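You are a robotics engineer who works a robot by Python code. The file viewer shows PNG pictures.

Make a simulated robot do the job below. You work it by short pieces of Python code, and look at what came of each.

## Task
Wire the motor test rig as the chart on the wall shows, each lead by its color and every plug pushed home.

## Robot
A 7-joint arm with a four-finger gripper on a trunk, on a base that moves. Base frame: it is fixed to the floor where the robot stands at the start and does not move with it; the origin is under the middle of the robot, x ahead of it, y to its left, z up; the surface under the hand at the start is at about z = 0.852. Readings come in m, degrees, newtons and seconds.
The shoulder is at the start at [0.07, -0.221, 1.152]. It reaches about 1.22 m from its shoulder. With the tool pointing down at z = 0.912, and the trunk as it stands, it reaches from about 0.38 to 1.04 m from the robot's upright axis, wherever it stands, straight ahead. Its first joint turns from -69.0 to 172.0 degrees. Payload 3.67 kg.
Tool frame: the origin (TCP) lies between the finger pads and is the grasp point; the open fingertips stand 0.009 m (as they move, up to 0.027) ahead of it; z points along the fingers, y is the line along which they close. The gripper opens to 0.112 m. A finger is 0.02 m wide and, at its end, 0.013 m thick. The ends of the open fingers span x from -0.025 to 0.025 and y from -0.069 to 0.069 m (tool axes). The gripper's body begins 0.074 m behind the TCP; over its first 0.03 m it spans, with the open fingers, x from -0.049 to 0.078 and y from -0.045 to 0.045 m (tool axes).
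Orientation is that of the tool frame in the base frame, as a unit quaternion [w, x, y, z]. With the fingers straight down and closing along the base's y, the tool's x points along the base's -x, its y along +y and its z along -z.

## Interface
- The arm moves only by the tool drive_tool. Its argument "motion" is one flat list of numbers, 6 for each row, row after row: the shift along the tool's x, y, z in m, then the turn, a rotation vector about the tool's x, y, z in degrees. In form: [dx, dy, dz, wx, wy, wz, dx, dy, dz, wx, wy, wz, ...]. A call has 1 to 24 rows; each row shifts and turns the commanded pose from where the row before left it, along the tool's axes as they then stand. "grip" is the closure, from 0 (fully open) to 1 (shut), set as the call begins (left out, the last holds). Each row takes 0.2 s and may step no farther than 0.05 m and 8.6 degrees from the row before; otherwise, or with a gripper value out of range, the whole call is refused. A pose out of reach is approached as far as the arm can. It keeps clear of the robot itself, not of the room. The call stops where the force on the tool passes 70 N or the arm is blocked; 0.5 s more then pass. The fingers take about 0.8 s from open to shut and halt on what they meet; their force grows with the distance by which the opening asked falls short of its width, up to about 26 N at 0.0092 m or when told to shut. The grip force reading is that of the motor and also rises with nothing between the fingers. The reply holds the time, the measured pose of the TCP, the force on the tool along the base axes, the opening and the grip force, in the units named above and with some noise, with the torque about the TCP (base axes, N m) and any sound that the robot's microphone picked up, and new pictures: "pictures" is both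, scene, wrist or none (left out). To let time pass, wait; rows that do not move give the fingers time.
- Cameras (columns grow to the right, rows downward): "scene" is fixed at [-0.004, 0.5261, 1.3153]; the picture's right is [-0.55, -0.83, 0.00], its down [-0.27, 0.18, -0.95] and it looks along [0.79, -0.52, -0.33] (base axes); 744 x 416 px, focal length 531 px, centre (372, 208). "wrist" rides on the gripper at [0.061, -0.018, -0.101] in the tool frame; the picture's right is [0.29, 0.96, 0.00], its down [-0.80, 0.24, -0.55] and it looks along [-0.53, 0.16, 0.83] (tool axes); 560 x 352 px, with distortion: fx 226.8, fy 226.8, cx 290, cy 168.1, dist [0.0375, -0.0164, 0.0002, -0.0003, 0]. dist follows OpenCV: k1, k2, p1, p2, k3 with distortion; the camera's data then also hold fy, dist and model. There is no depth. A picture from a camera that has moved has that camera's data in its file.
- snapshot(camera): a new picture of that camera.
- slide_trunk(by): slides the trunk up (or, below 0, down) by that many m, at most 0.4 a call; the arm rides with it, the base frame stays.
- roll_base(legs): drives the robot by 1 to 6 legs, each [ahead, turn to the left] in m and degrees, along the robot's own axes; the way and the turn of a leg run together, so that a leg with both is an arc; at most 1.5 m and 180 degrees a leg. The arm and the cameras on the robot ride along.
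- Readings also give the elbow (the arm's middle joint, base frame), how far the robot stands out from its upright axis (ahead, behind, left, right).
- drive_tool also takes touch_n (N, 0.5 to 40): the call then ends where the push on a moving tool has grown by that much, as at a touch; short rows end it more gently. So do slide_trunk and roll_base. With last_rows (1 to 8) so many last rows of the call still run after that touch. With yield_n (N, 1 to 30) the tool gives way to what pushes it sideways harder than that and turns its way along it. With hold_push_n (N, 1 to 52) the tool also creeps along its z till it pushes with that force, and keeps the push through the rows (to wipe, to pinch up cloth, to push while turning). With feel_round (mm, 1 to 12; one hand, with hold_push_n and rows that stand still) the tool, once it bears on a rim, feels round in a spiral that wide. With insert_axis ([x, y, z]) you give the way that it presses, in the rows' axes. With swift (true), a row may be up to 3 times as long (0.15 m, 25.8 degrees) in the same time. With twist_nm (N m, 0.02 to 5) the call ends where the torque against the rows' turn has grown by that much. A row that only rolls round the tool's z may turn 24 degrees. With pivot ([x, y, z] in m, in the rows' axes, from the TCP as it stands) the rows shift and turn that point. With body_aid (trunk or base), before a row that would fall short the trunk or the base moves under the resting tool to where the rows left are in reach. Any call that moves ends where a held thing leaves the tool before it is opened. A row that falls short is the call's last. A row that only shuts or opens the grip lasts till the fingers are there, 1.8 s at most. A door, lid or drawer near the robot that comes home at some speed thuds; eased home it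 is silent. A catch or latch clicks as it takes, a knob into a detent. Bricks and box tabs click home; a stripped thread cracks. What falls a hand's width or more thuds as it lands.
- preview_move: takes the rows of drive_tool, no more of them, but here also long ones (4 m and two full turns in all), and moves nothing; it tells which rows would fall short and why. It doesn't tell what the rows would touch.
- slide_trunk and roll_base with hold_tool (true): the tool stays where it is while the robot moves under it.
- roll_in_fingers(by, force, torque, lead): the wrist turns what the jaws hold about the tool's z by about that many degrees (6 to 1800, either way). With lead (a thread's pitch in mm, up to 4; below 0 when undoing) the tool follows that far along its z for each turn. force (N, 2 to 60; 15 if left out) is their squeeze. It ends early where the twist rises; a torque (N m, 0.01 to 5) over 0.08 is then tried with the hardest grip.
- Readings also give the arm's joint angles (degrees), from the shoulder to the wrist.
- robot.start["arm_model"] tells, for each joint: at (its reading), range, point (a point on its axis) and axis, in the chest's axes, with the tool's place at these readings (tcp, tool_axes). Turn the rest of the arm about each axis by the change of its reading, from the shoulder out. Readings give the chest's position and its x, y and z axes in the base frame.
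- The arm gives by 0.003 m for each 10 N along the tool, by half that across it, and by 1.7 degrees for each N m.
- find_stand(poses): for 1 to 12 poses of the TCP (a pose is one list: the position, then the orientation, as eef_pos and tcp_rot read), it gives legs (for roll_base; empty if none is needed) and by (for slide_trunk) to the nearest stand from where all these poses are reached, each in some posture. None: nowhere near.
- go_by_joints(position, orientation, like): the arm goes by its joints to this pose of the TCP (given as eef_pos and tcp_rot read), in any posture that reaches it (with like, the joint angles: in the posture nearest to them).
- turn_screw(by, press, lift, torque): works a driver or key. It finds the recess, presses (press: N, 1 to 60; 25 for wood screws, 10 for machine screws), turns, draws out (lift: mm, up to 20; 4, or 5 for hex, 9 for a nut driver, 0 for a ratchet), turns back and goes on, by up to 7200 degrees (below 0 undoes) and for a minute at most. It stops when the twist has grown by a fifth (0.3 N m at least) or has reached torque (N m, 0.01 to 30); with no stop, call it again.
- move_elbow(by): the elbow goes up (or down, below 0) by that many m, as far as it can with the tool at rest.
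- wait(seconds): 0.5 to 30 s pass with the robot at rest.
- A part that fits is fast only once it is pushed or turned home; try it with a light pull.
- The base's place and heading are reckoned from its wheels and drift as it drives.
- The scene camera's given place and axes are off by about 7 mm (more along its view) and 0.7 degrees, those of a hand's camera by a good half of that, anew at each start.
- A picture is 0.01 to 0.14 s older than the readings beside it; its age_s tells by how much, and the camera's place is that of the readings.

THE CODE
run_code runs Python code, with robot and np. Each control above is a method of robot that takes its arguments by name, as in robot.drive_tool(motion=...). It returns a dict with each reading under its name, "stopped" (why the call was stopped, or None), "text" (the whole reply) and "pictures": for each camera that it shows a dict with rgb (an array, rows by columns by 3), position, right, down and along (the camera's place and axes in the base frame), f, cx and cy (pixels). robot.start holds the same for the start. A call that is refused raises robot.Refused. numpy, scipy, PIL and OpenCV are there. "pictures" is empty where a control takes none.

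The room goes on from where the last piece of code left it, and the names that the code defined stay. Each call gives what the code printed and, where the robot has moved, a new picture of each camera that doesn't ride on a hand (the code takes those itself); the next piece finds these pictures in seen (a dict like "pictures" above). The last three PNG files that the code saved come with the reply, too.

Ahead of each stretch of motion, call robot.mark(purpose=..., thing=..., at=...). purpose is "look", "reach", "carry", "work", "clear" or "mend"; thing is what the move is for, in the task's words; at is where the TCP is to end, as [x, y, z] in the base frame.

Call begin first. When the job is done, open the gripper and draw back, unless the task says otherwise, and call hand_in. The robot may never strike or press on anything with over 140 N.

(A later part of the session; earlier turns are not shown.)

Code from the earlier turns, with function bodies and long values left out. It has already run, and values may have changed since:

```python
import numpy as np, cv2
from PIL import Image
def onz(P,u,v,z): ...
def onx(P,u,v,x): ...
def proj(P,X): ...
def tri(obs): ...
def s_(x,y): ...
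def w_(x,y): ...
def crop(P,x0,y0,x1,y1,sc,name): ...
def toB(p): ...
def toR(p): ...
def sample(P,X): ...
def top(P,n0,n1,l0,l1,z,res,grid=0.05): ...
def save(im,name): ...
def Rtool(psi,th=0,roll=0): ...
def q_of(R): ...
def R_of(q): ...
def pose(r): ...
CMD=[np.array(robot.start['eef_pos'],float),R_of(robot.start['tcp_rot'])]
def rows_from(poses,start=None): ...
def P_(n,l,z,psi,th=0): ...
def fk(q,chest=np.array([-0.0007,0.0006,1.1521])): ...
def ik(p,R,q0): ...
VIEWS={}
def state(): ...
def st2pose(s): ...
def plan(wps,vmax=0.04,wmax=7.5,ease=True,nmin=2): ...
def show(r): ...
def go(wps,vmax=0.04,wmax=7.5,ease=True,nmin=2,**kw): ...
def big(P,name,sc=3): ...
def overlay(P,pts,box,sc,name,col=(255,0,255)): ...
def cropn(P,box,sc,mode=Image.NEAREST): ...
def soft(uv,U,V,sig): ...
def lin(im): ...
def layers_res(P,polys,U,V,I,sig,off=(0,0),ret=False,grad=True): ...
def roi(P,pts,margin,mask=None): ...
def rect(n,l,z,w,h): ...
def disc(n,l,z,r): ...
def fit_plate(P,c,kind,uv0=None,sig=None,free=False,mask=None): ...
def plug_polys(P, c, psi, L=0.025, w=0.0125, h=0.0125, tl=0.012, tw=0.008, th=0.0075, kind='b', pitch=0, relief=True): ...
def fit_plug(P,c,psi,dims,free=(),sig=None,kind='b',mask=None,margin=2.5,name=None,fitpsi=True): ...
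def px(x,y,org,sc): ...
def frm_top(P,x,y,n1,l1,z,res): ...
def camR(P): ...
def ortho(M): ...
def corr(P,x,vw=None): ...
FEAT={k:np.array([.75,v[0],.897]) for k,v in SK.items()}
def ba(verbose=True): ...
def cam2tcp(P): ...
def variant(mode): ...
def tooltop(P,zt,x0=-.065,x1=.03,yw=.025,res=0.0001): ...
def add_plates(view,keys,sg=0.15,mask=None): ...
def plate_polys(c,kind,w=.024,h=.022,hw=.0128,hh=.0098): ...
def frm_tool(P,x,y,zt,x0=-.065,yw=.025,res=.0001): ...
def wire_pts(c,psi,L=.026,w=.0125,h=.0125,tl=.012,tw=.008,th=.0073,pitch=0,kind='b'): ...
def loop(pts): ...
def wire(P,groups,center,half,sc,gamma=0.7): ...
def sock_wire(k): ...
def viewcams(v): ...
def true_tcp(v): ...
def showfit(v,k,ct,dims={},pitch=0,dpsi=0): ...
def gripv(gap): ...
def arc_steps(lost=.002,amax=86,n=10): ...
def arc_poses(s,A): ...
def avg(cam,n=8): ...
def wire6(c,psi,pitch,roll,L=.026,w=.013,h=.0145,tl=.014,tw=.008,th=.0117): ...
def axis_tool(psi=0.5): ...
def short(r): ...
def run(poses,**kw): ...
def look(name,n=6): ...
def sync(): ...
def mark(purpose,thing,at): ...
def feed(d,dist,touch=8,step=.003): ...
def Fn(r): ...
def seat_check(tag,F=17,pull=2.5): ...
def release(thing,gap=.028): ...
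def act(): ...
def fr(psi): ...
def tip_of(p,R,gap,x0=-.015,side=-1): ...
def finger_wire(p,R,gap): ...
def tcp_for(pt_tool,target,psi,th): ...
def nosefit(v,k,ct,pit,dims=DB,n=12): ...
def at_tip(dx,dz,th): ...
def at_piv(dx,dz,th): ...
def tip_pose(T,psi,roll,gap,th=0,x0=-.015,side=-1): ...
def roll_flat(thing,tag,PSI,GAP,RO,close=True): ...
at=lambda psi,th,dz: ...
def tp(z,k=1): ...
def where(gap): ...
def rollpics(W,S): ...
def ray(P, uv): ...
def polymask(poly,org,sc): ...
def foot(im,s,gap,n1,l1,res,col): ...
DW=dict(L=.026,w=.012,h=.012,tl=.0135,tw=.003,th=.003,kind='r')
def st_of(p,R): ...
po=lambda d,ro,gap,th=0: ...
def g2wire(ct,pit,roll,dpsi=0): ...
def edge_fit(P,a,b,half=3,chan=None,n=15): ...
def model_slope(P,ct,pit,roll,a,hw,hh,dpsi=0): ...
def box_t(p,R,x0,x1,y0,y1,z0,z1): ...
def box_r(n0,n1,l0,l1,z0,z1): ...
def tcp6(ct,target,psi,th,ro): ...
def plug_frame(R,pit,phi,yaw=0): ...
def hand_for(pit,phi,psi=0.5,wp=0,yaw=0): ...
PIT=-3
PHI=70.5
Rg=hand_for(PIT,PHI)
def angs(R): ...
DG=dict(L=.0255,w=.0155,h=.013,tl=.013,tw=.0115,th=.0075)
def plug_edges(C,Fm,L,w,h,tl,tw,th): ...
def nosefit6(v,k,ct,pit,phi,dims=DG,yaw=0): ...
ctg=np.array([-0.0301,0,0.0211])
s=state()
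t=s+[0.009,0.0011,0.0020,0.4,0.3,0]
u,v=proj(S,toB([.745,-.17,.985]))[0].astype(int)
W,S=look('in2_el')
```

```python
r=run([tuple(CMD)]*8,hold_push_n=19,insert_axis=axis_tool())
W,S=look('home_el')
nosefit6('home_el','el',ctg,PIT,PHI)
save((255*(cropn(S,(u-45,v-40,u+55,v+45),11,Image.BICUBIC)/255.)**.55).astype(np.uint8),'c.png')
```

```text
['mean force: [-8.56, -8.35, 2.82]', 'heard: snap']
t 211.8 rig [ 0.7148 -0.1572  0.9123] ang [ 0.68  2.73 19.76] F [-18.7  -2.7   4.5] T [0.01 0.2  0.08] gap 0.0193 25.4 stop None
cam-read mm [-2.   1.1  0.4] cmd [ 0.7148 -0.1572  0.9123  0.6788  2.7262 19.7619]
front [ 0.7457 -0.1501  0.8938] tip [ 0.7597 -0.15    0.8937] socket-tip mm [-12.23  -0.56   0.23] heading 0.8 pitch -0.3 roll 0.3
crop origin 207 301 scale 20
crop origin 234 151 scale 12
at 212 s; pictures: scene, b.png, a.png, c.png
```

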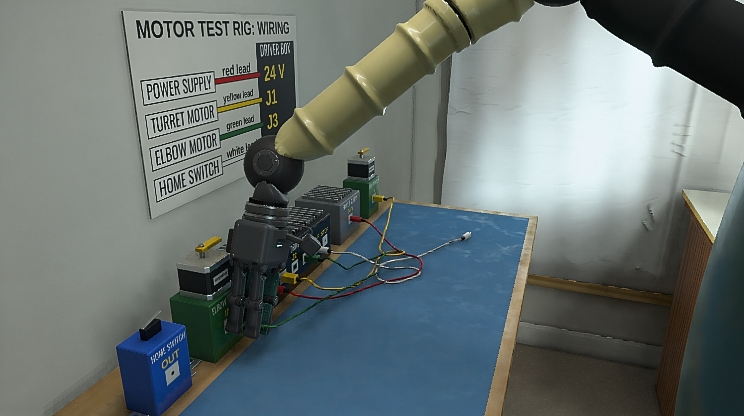

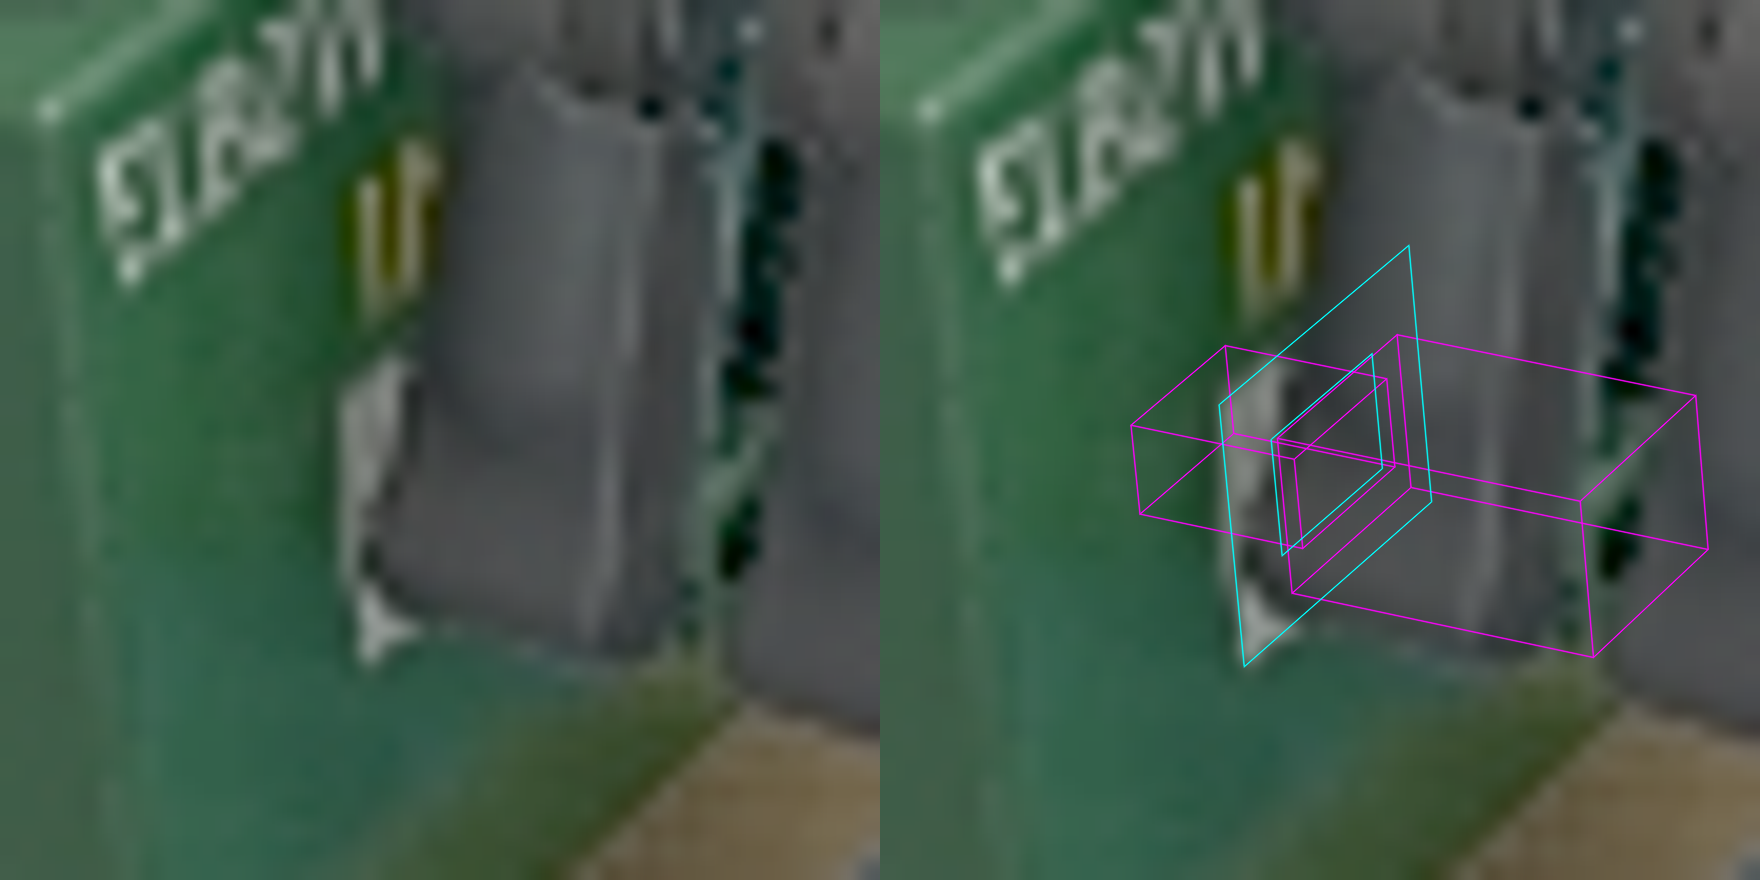

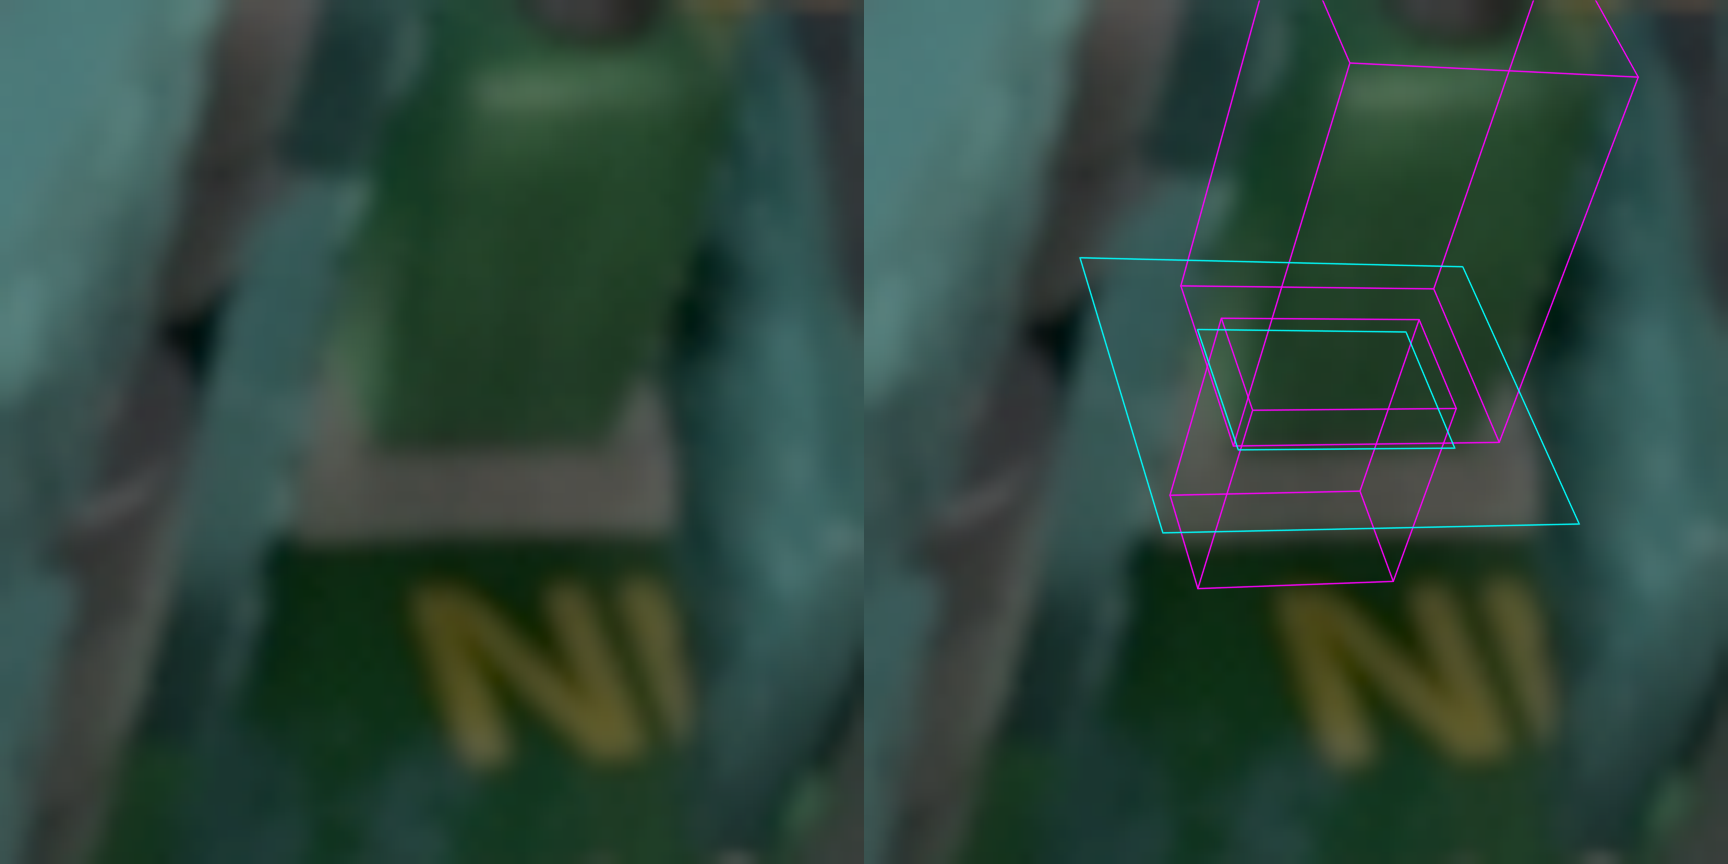

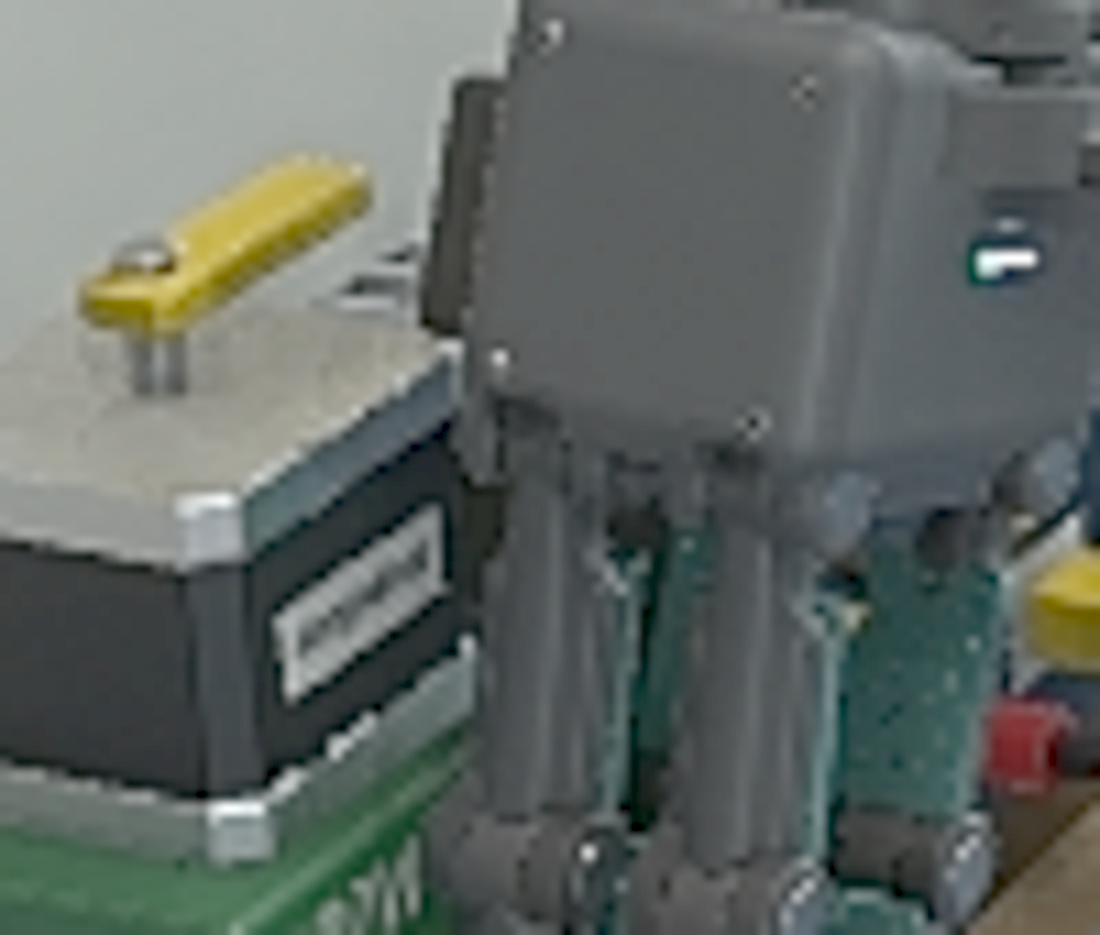

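```python
seat_check('el',F=19,pull=2.5)
save(np.hstack([(255*(cropn(VIEWS[k][0],(245,160,305,215),10,Image.BICUBIC)/255.)**.6).astype(np.uint8) for k in ['home_el','pull_el','pull_J3']]),'c.png')
for k in ['pre2_J3','lev_J3','home_J3','push_J3','pull_J3','in_el','in2_el','home_el','pull_el']:
    print(k,st_of(*VIEWS[k][0]['tcp']).round(4),toR(VIEWS[k][0]['camtcp'][0]).round(4))
```

```text
cam-read mm [-2.   1.1  0.4] cmd [ 0.7148 -0.1572  0.9123  0.6788  2.7262 19.7619]
[]
t 212.5 rig [ 0.7145 -0.1572  0.9119] ang [ 0.78  3.33 19.68] F [ 3.  -1.4  2.2] T [-0.01 -0.04  0.  ] gap 0.0193 25.1 stop None
cam-read mm [-1.3  0.7 -0.2] cmd [ 0.7072 -0.1575  0.9123  0.6788  2.7262 19.7619]
pre2_J3 [ 0.7014 -0.4022  0.9066  0.6037 -2.7184 -0.1673] [ 0.7005 -0.4028  0.9078]
lev_J3 [ 0.7097 -0.4045  0.9167  0.5997  0.      0.    ] [ 0.709  -0.4028  0.9173]
home_J3 [ 0.7169 -0.4038  0.9168  0.8538 -0.6165 -0.0318] [ 0.7159 -0.4027  0.918 ]
push_J3 [ 0.7169 -0.4038  0.9168  0.8538 -0.6165 -0.0318] [ 0.7159 -0.4027  0.918 ]
pull_J3 [ 0.7168 -0.4032  0.9165  0.3457  0.1806 -0.1817] [ 0.715  -0.4023  0.9167]
in_el [ 0.7018 -0.1557  0.9132  0.4783  3.0937 19.5088] [ 0.7008 -0.1563  0.9125]
in2_el [ 0.7087 -0.1575  0.9131  0.6588  3.2742 19.587 ] [ 0.7087 -0.1568  0.9127]
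home_el [ 0.7148 -0.1572  0.9123  0.6788  2.7262 19.7619] [ 0.7127 -0.1561  0.9127]
pull_el [ 0.7145 -0.1572  0.9119  0.782   3.3319 19.6844] [ 0.7132 -0.1565  0.9117]
at 213 s; pictures: scene, a.png, c.png
```

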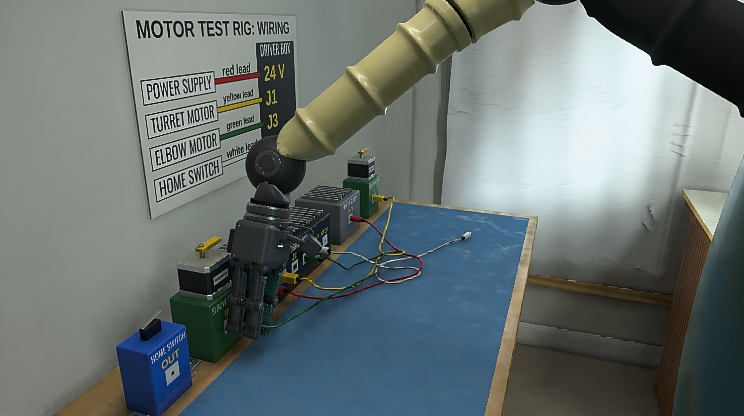

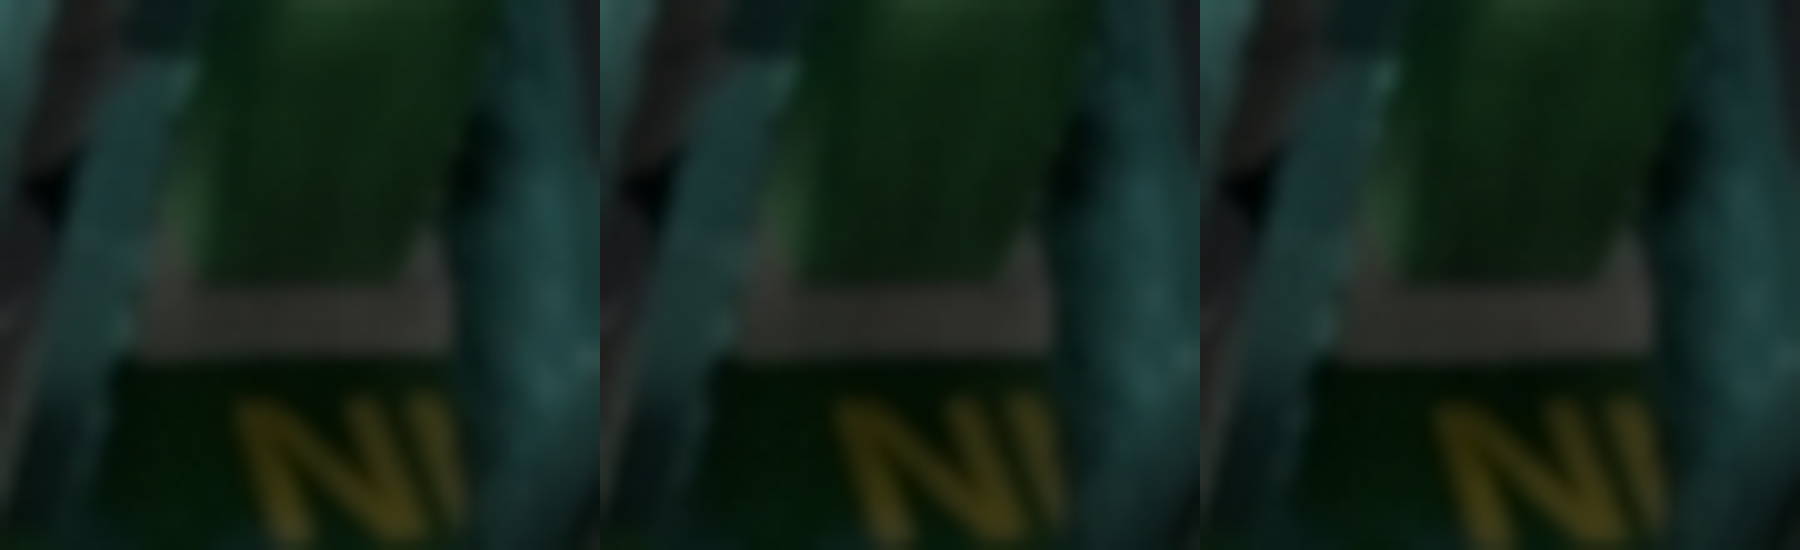

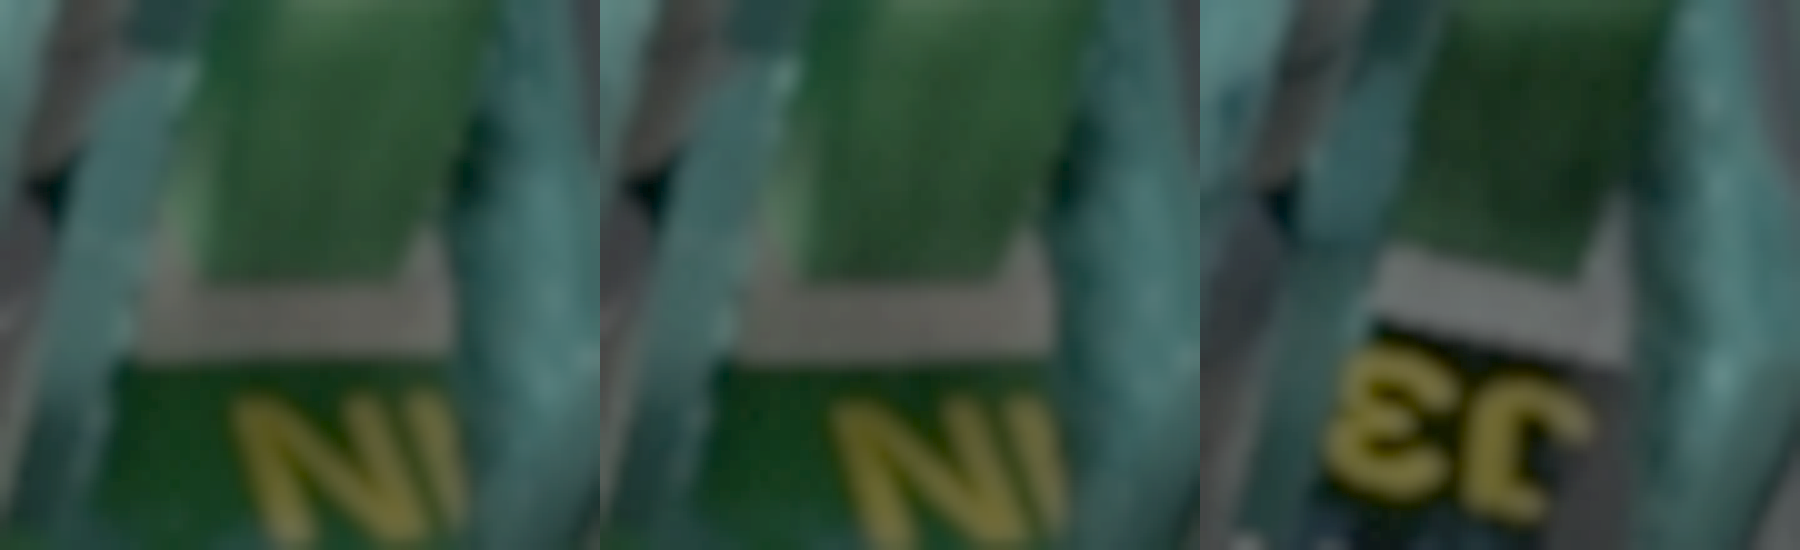

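```python
W,S=look('s3',8)
save(top(S,0.44,0.56,-0.78,-0.62,0.8584,0.00015,0.02),'t.png')
cw=np.array([0.4965,-0.7245,0.8584])
G=[(wire_pts(cw,-97,**DW),(255,0,255))]
save(wire(S,G,cw+[0.002,0.015,0],18,25,gamma=.7),'b.png')
u,v=proj(S,toB([.6,-.5,.86]))[0].astype(int)
save((255*(cropn(S,(u-75,v-45,u+65,v+40),12,Image.BICUBIC)/255.)**.7).astype(np.uint8),'c.png')
```

```text
cam-read mm [-1.3  0.7 -0.2] cmd [ 0.7072 -0.1575  0.9123  0.6788  2.7262 19.7619]
crop origin 447 217 scale 25
at 213 s; pictures: t.png, b.png, c.png
```

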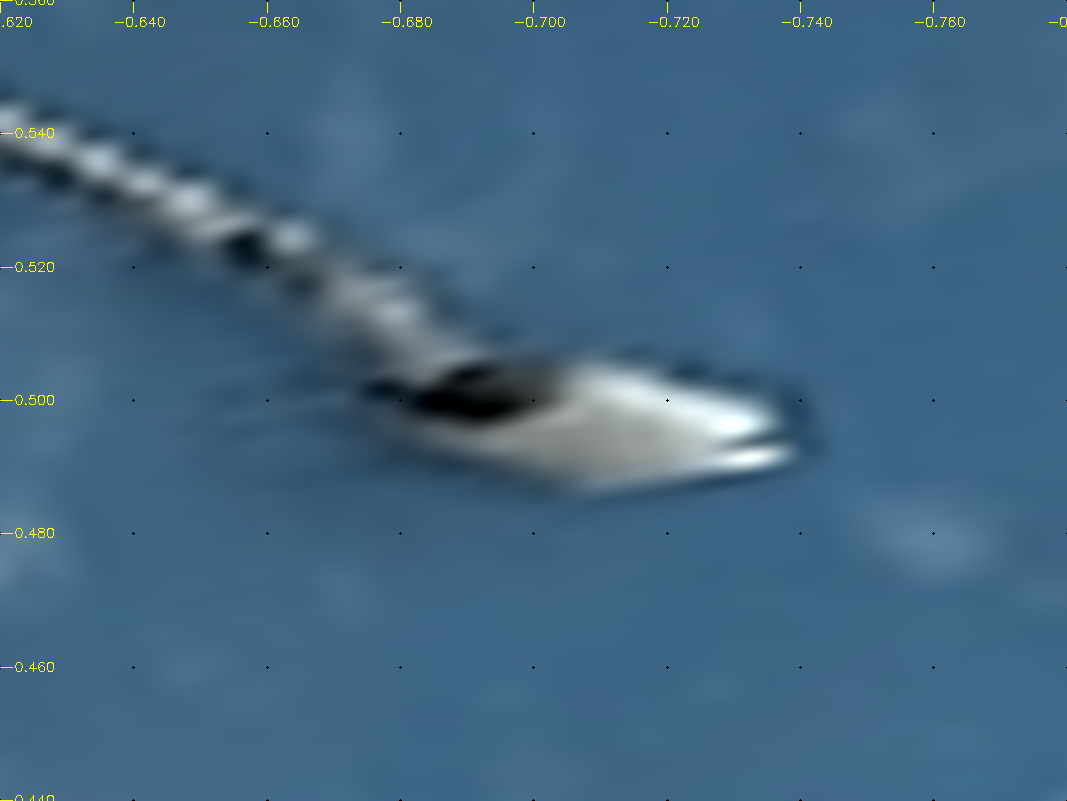

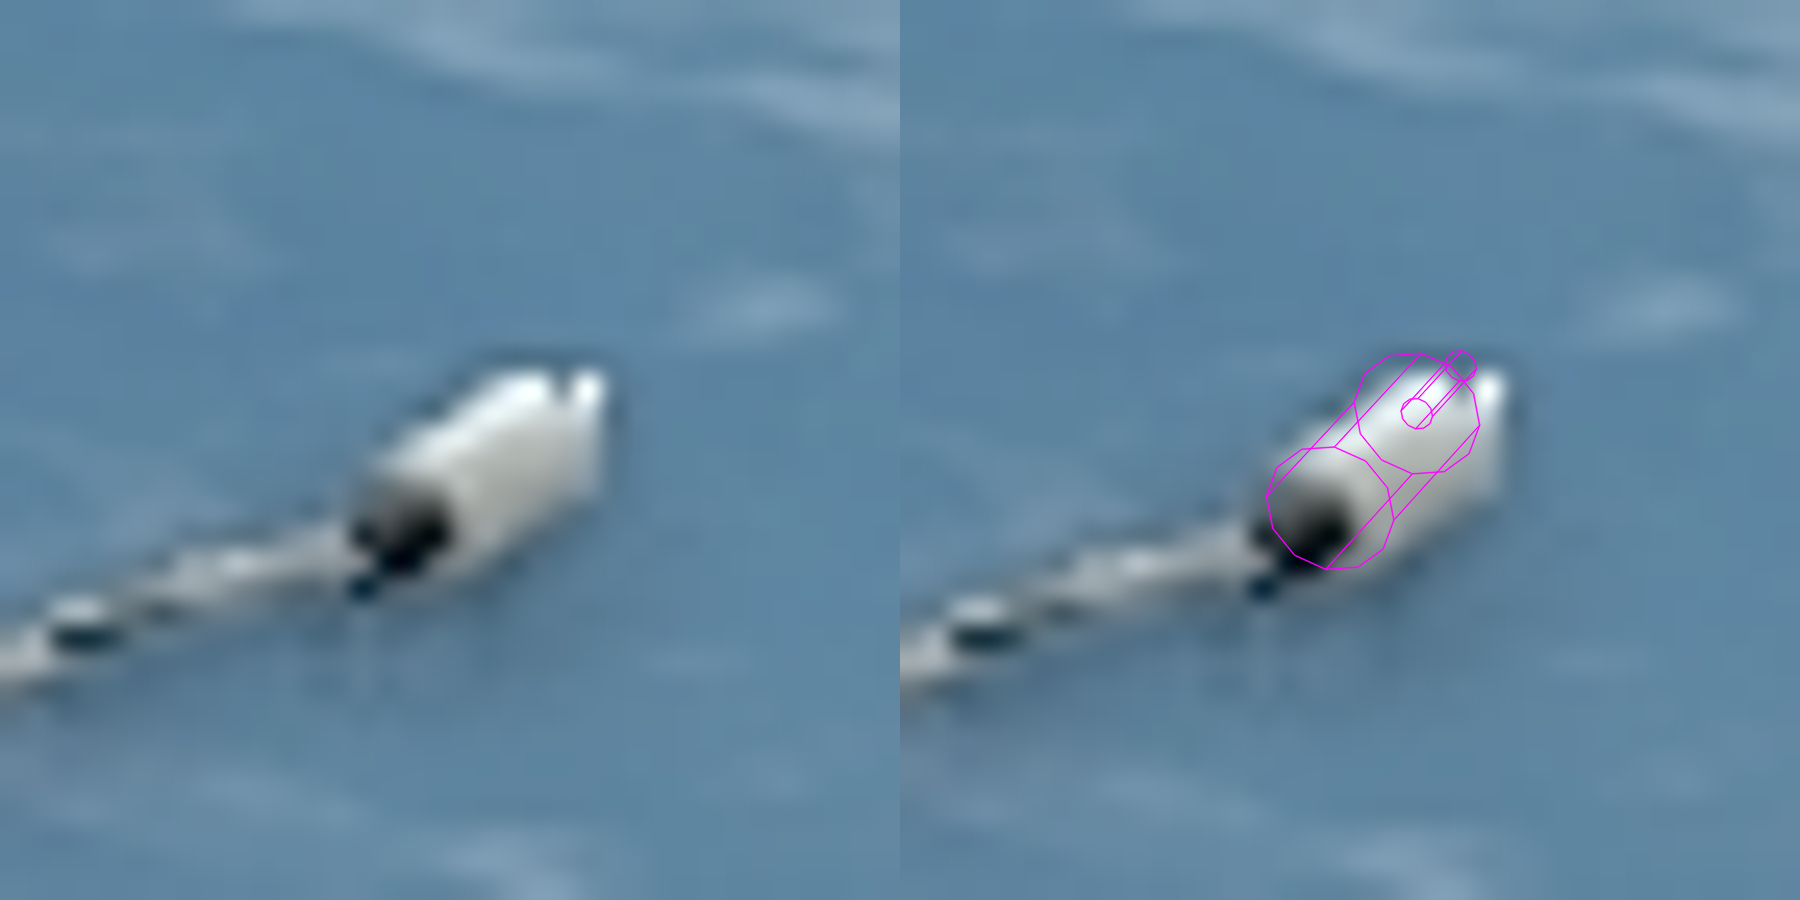

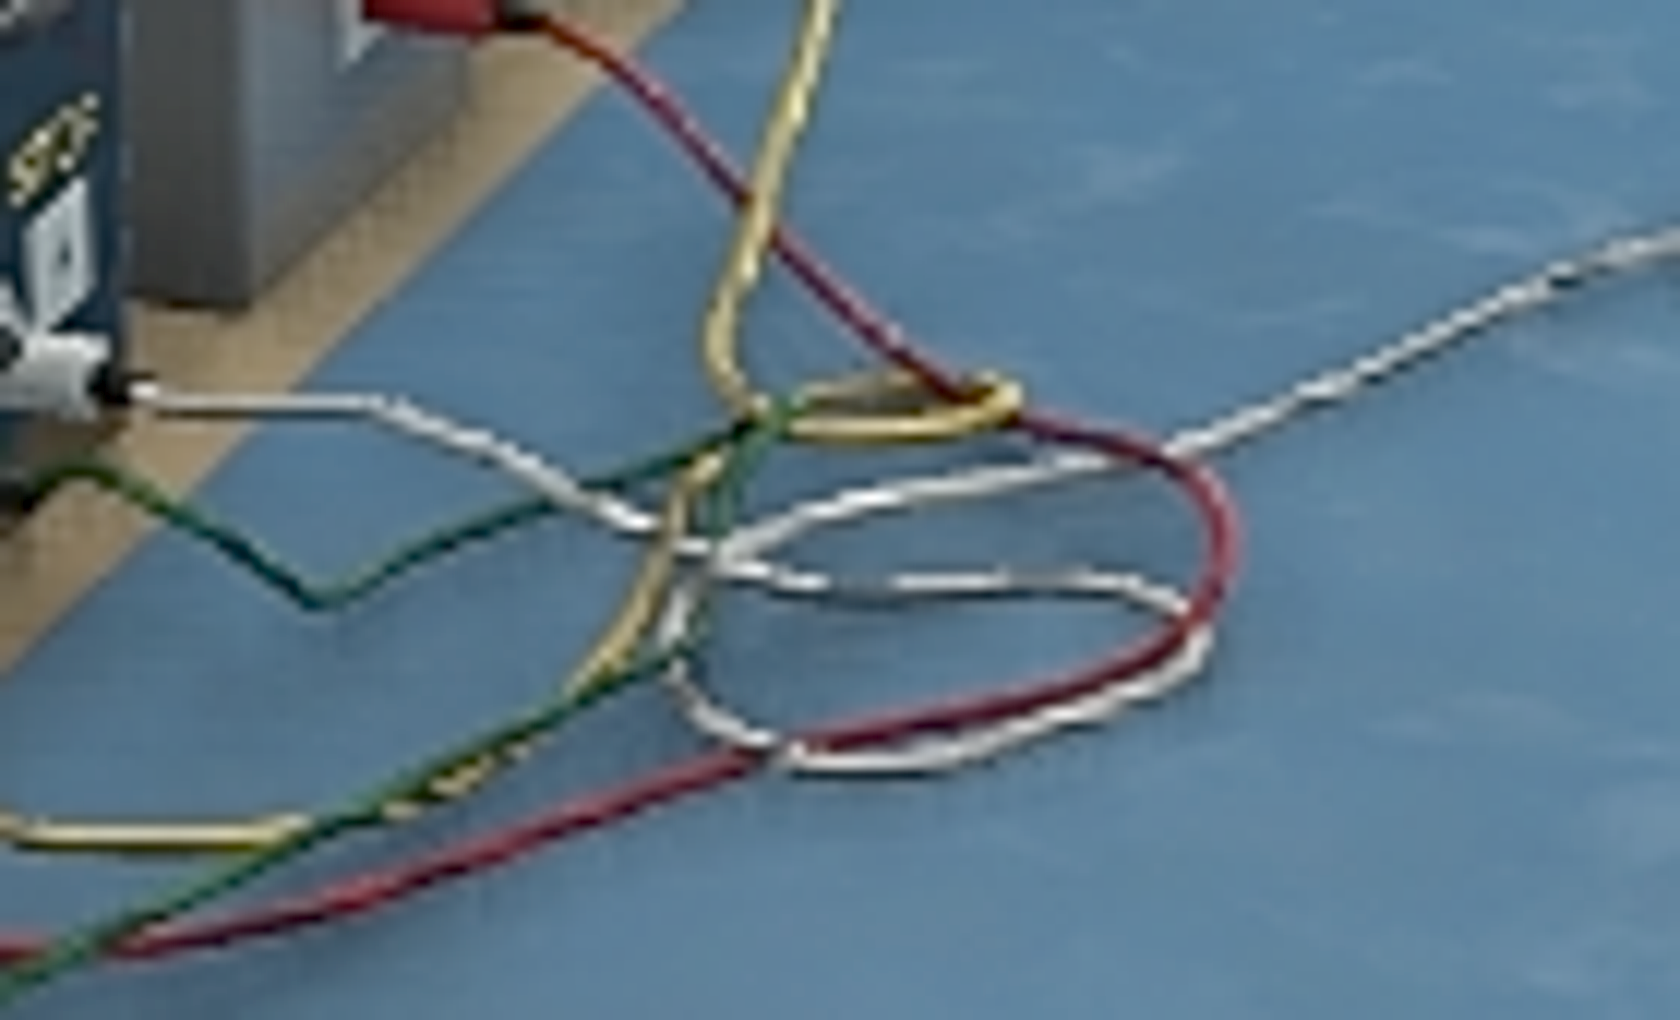

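```python
sync(); s=state()
up=-toR(CMD[1][:,2])
mark('clear','green lead plug',s[:3]+up*0.035+[-0.004,0,0])
r=run([st2pose(s+np.r_[up*0.0003,0,0,0]),st2pose(s+np.r_[up*0.006,0,0,0]),st2pose(s+np.r_[up*0.022+[-0.001,0,0],0,0,-1]),st2pose(s+np.r_[up*0.04+[-0.005,0,0],0,0,-3])],grip=gripv(.028))
W,S=look('after_el',6)
big(W,'a.png',2)
PSI=-105; f,rt=fr(PSI); front=np.array([0.4945,-0.7195,0.8584])
mark('reach','white lead plug',[*(front-0.034*f)[:2],0.881])
r=go([[0.67,-0.215,0.975,-6,2,11],[0.575,-0.40,0.985,-35,0,3],[0.52,-0.56,0.962,-68,0,0]],vmax=0.042)
W,S=look('tangle2')
big(W,'w.png',3)
save(top(W,0.48,0.74,-0.66,-0.34,0.857,0.0002,0.02),'t.png')
```

```text
[]
t 214.1 rig [ 0.7055 -0.1731  0.9479] ang [ 0.73  3.11 16.56] F [-0.2 -0.3 -0.9] T [0.   0.   0.02] gap 0.0278 0.2 stop None
cam-read mm [0.7 1.2 0.4] cmd [ 0.7073 -0.1707  0.9495  0.782   3.3319 16.6844]
[]
t 217.3 rig [ 0.5154 -0.5601  0.9641] ang [-68.06   0.25  -0.05] F [0.8 0.2 0.5] T [-0.04  0.01 -0.01] gap 0.0278 0.1 stop None
cam-read mm [0.7 0.5 0.5] cmd [  0.52   -0.56    0.962 -68.      0.      0.   ]
at 217 s; pictures: scene, a.png, w.png, t.png
```

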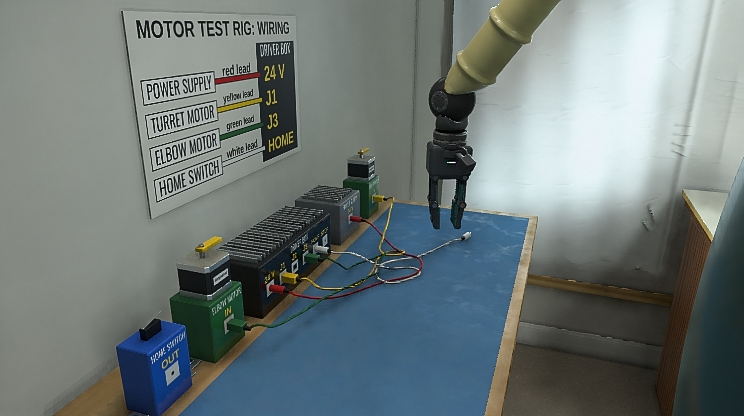

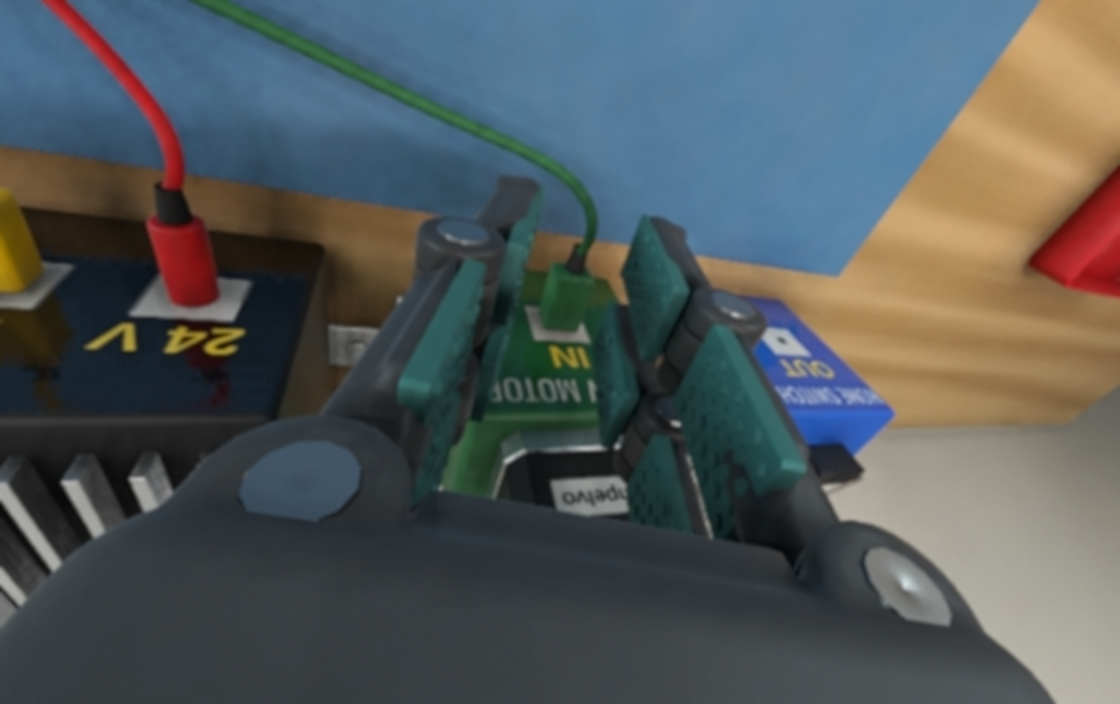

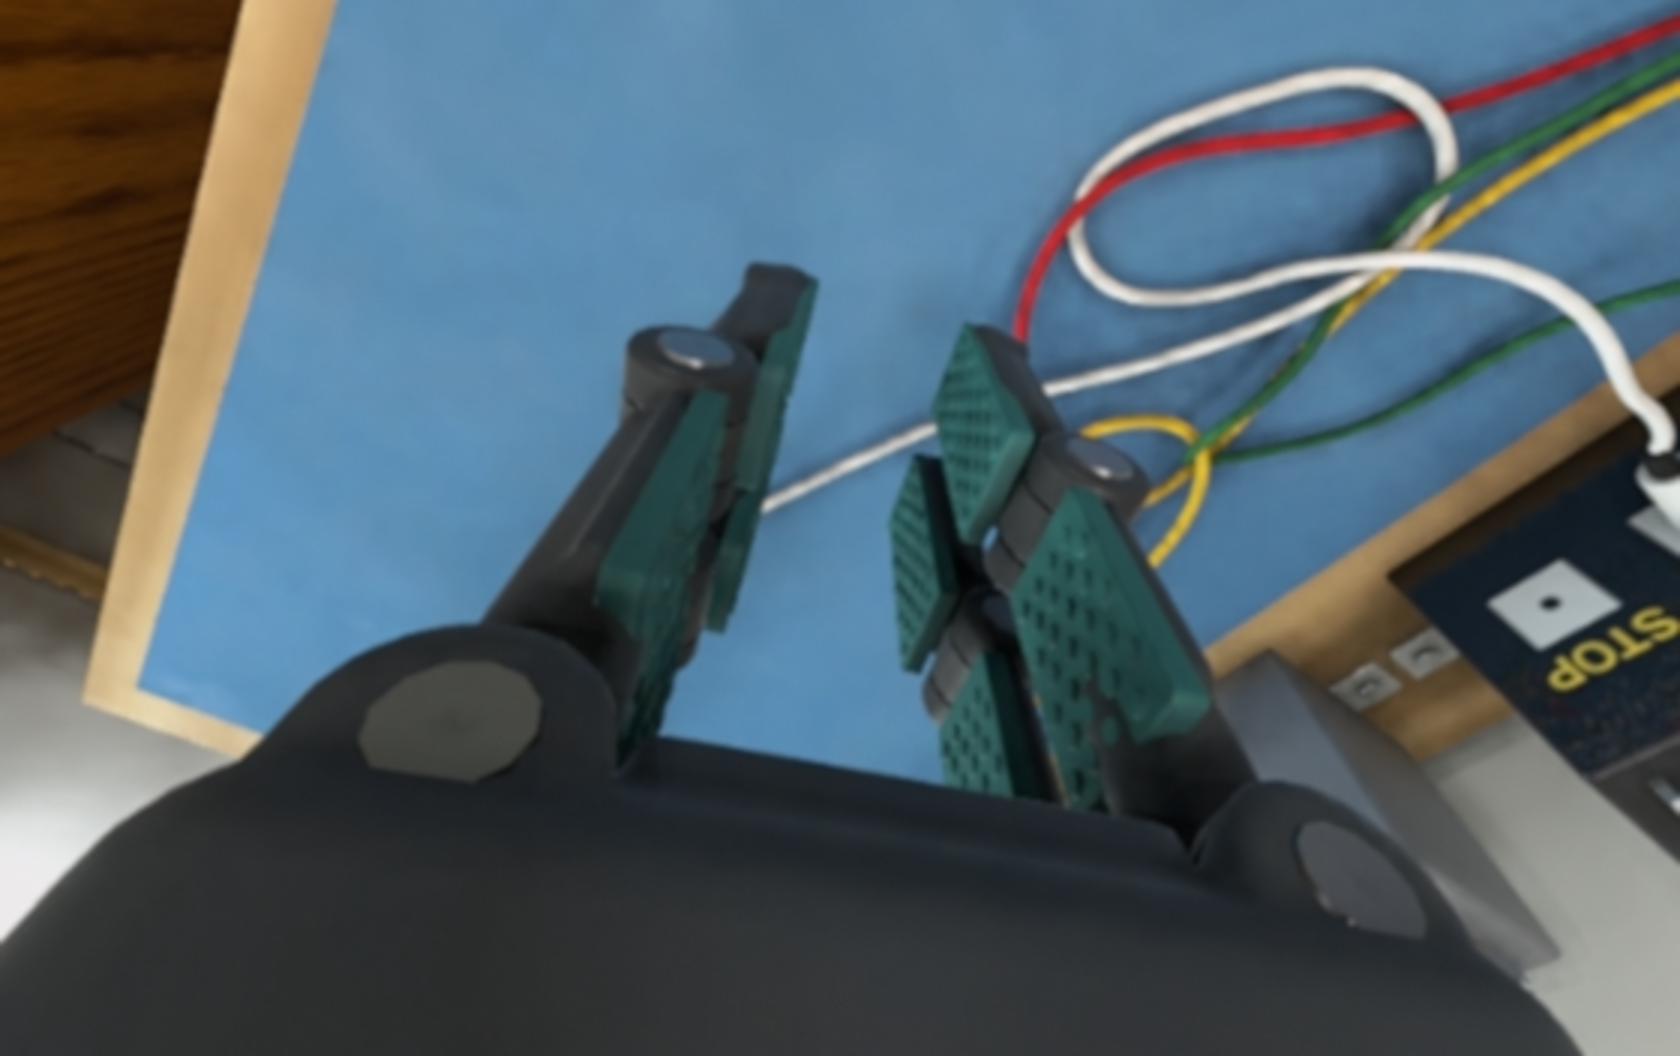

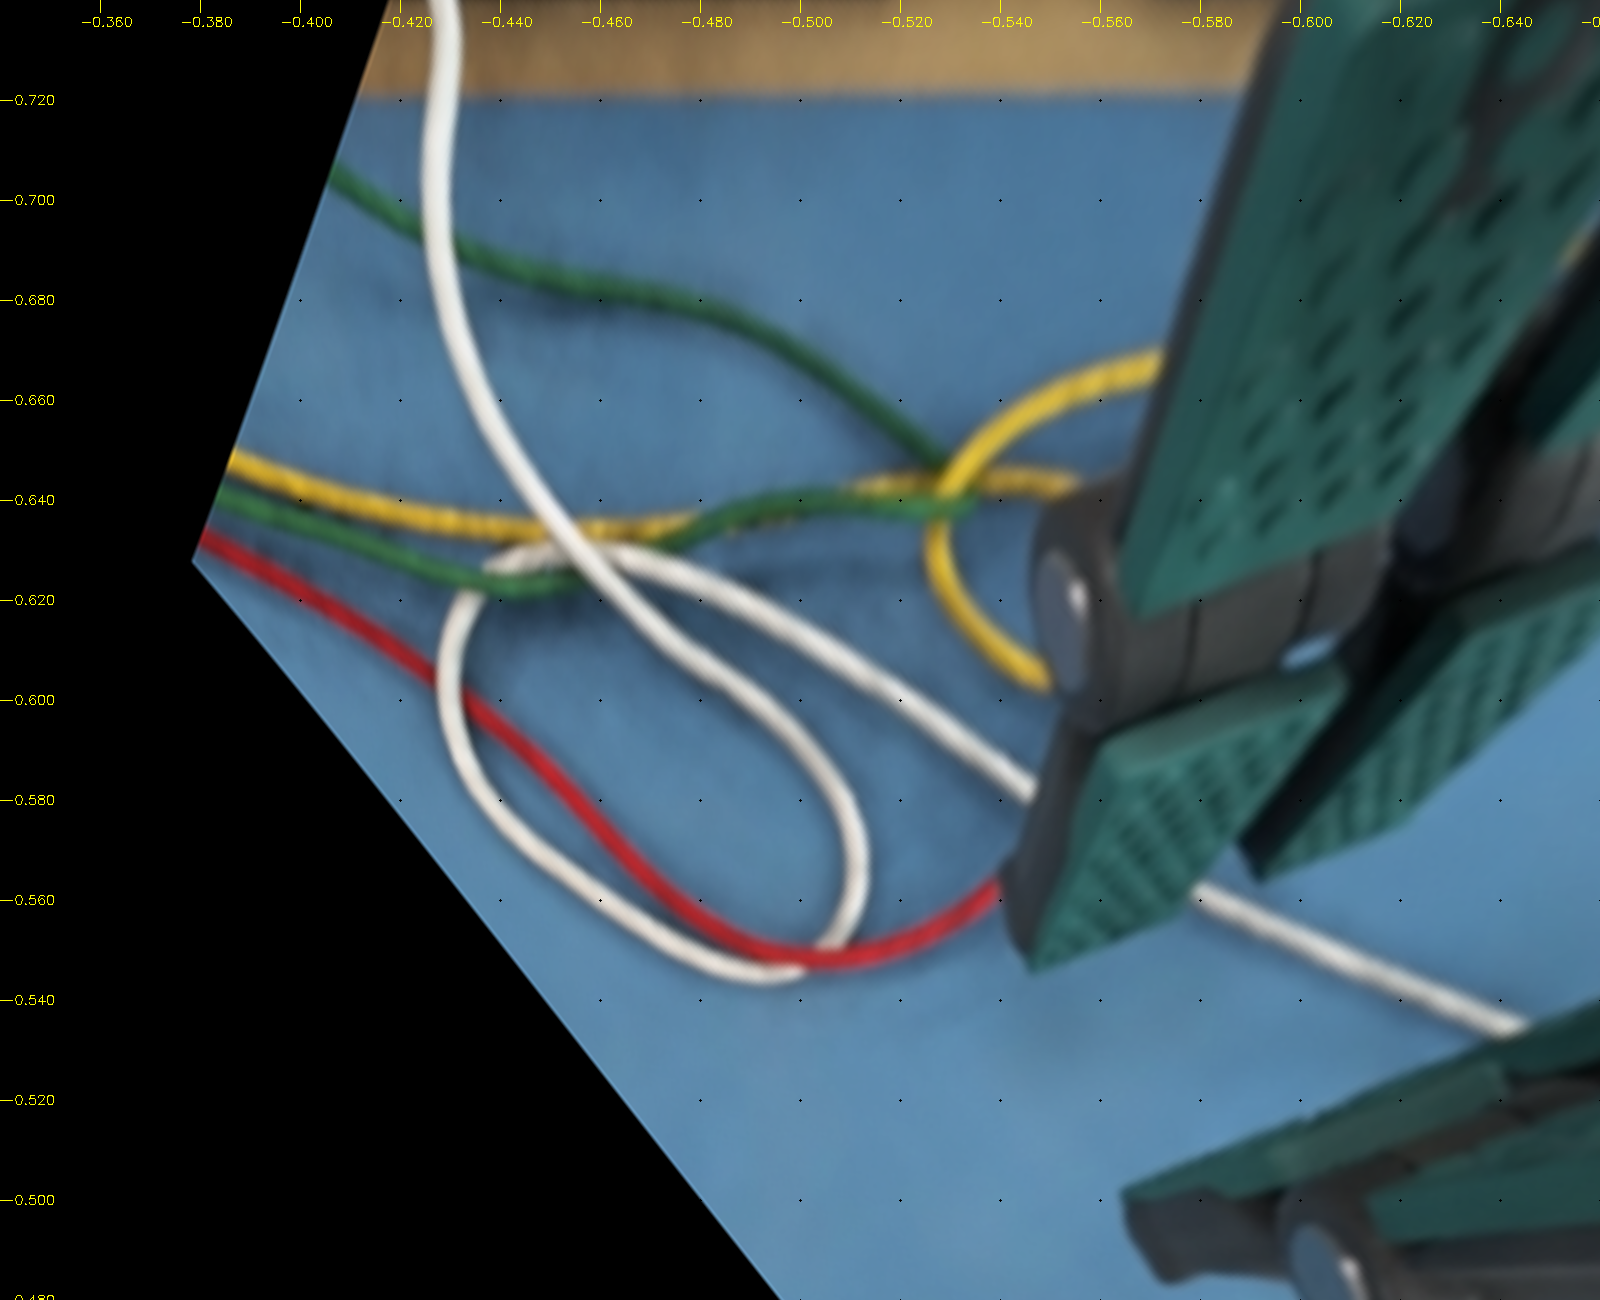

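```python
K=front-0.034*f; K[2]=0
P0=PSI-16; f0,r0=fr(P0)
c0=K-f0*0.001-r0*0.004
err=act()-state(); print(err)
s0=np.array([c0[0],c0[1],0.881,P0,0,0]); s0[:2]-=err[:2]*0.7
r=go([s0+[0.003,0.028,0.048,17,0,0],s0+[0,0,0.024,0,0,0]],vmax=0.03)
W,S=look('pre_wB')
save(tooltop(W,W['tcp'][0][2]-0.8584,x0=-.06,x1=.045,yw=.035),'u.png')
save(cropn(W,(200,40,400,240),5,Image.BICUBIC),'a.png')
```

```text
[-0.0046 -0.0001  0.0021 -0.064   0.2516 -0.0487]
[]
t 219.5 rig [ 0.5072 -0.6895  0.907 ] ang [-121.1    0.     0. ] F [ 0.9 -0.8 -0.4] T [-0.01  0.02 -0.01] gap 0.0278 0.1 stop None
cam-read mm [0.4 1.  0.4] cmd [   0.5105   -0.6878    0.905  -121.        0.        0.    ]
at 220 s; pictures: scene, u.png, a.png
```

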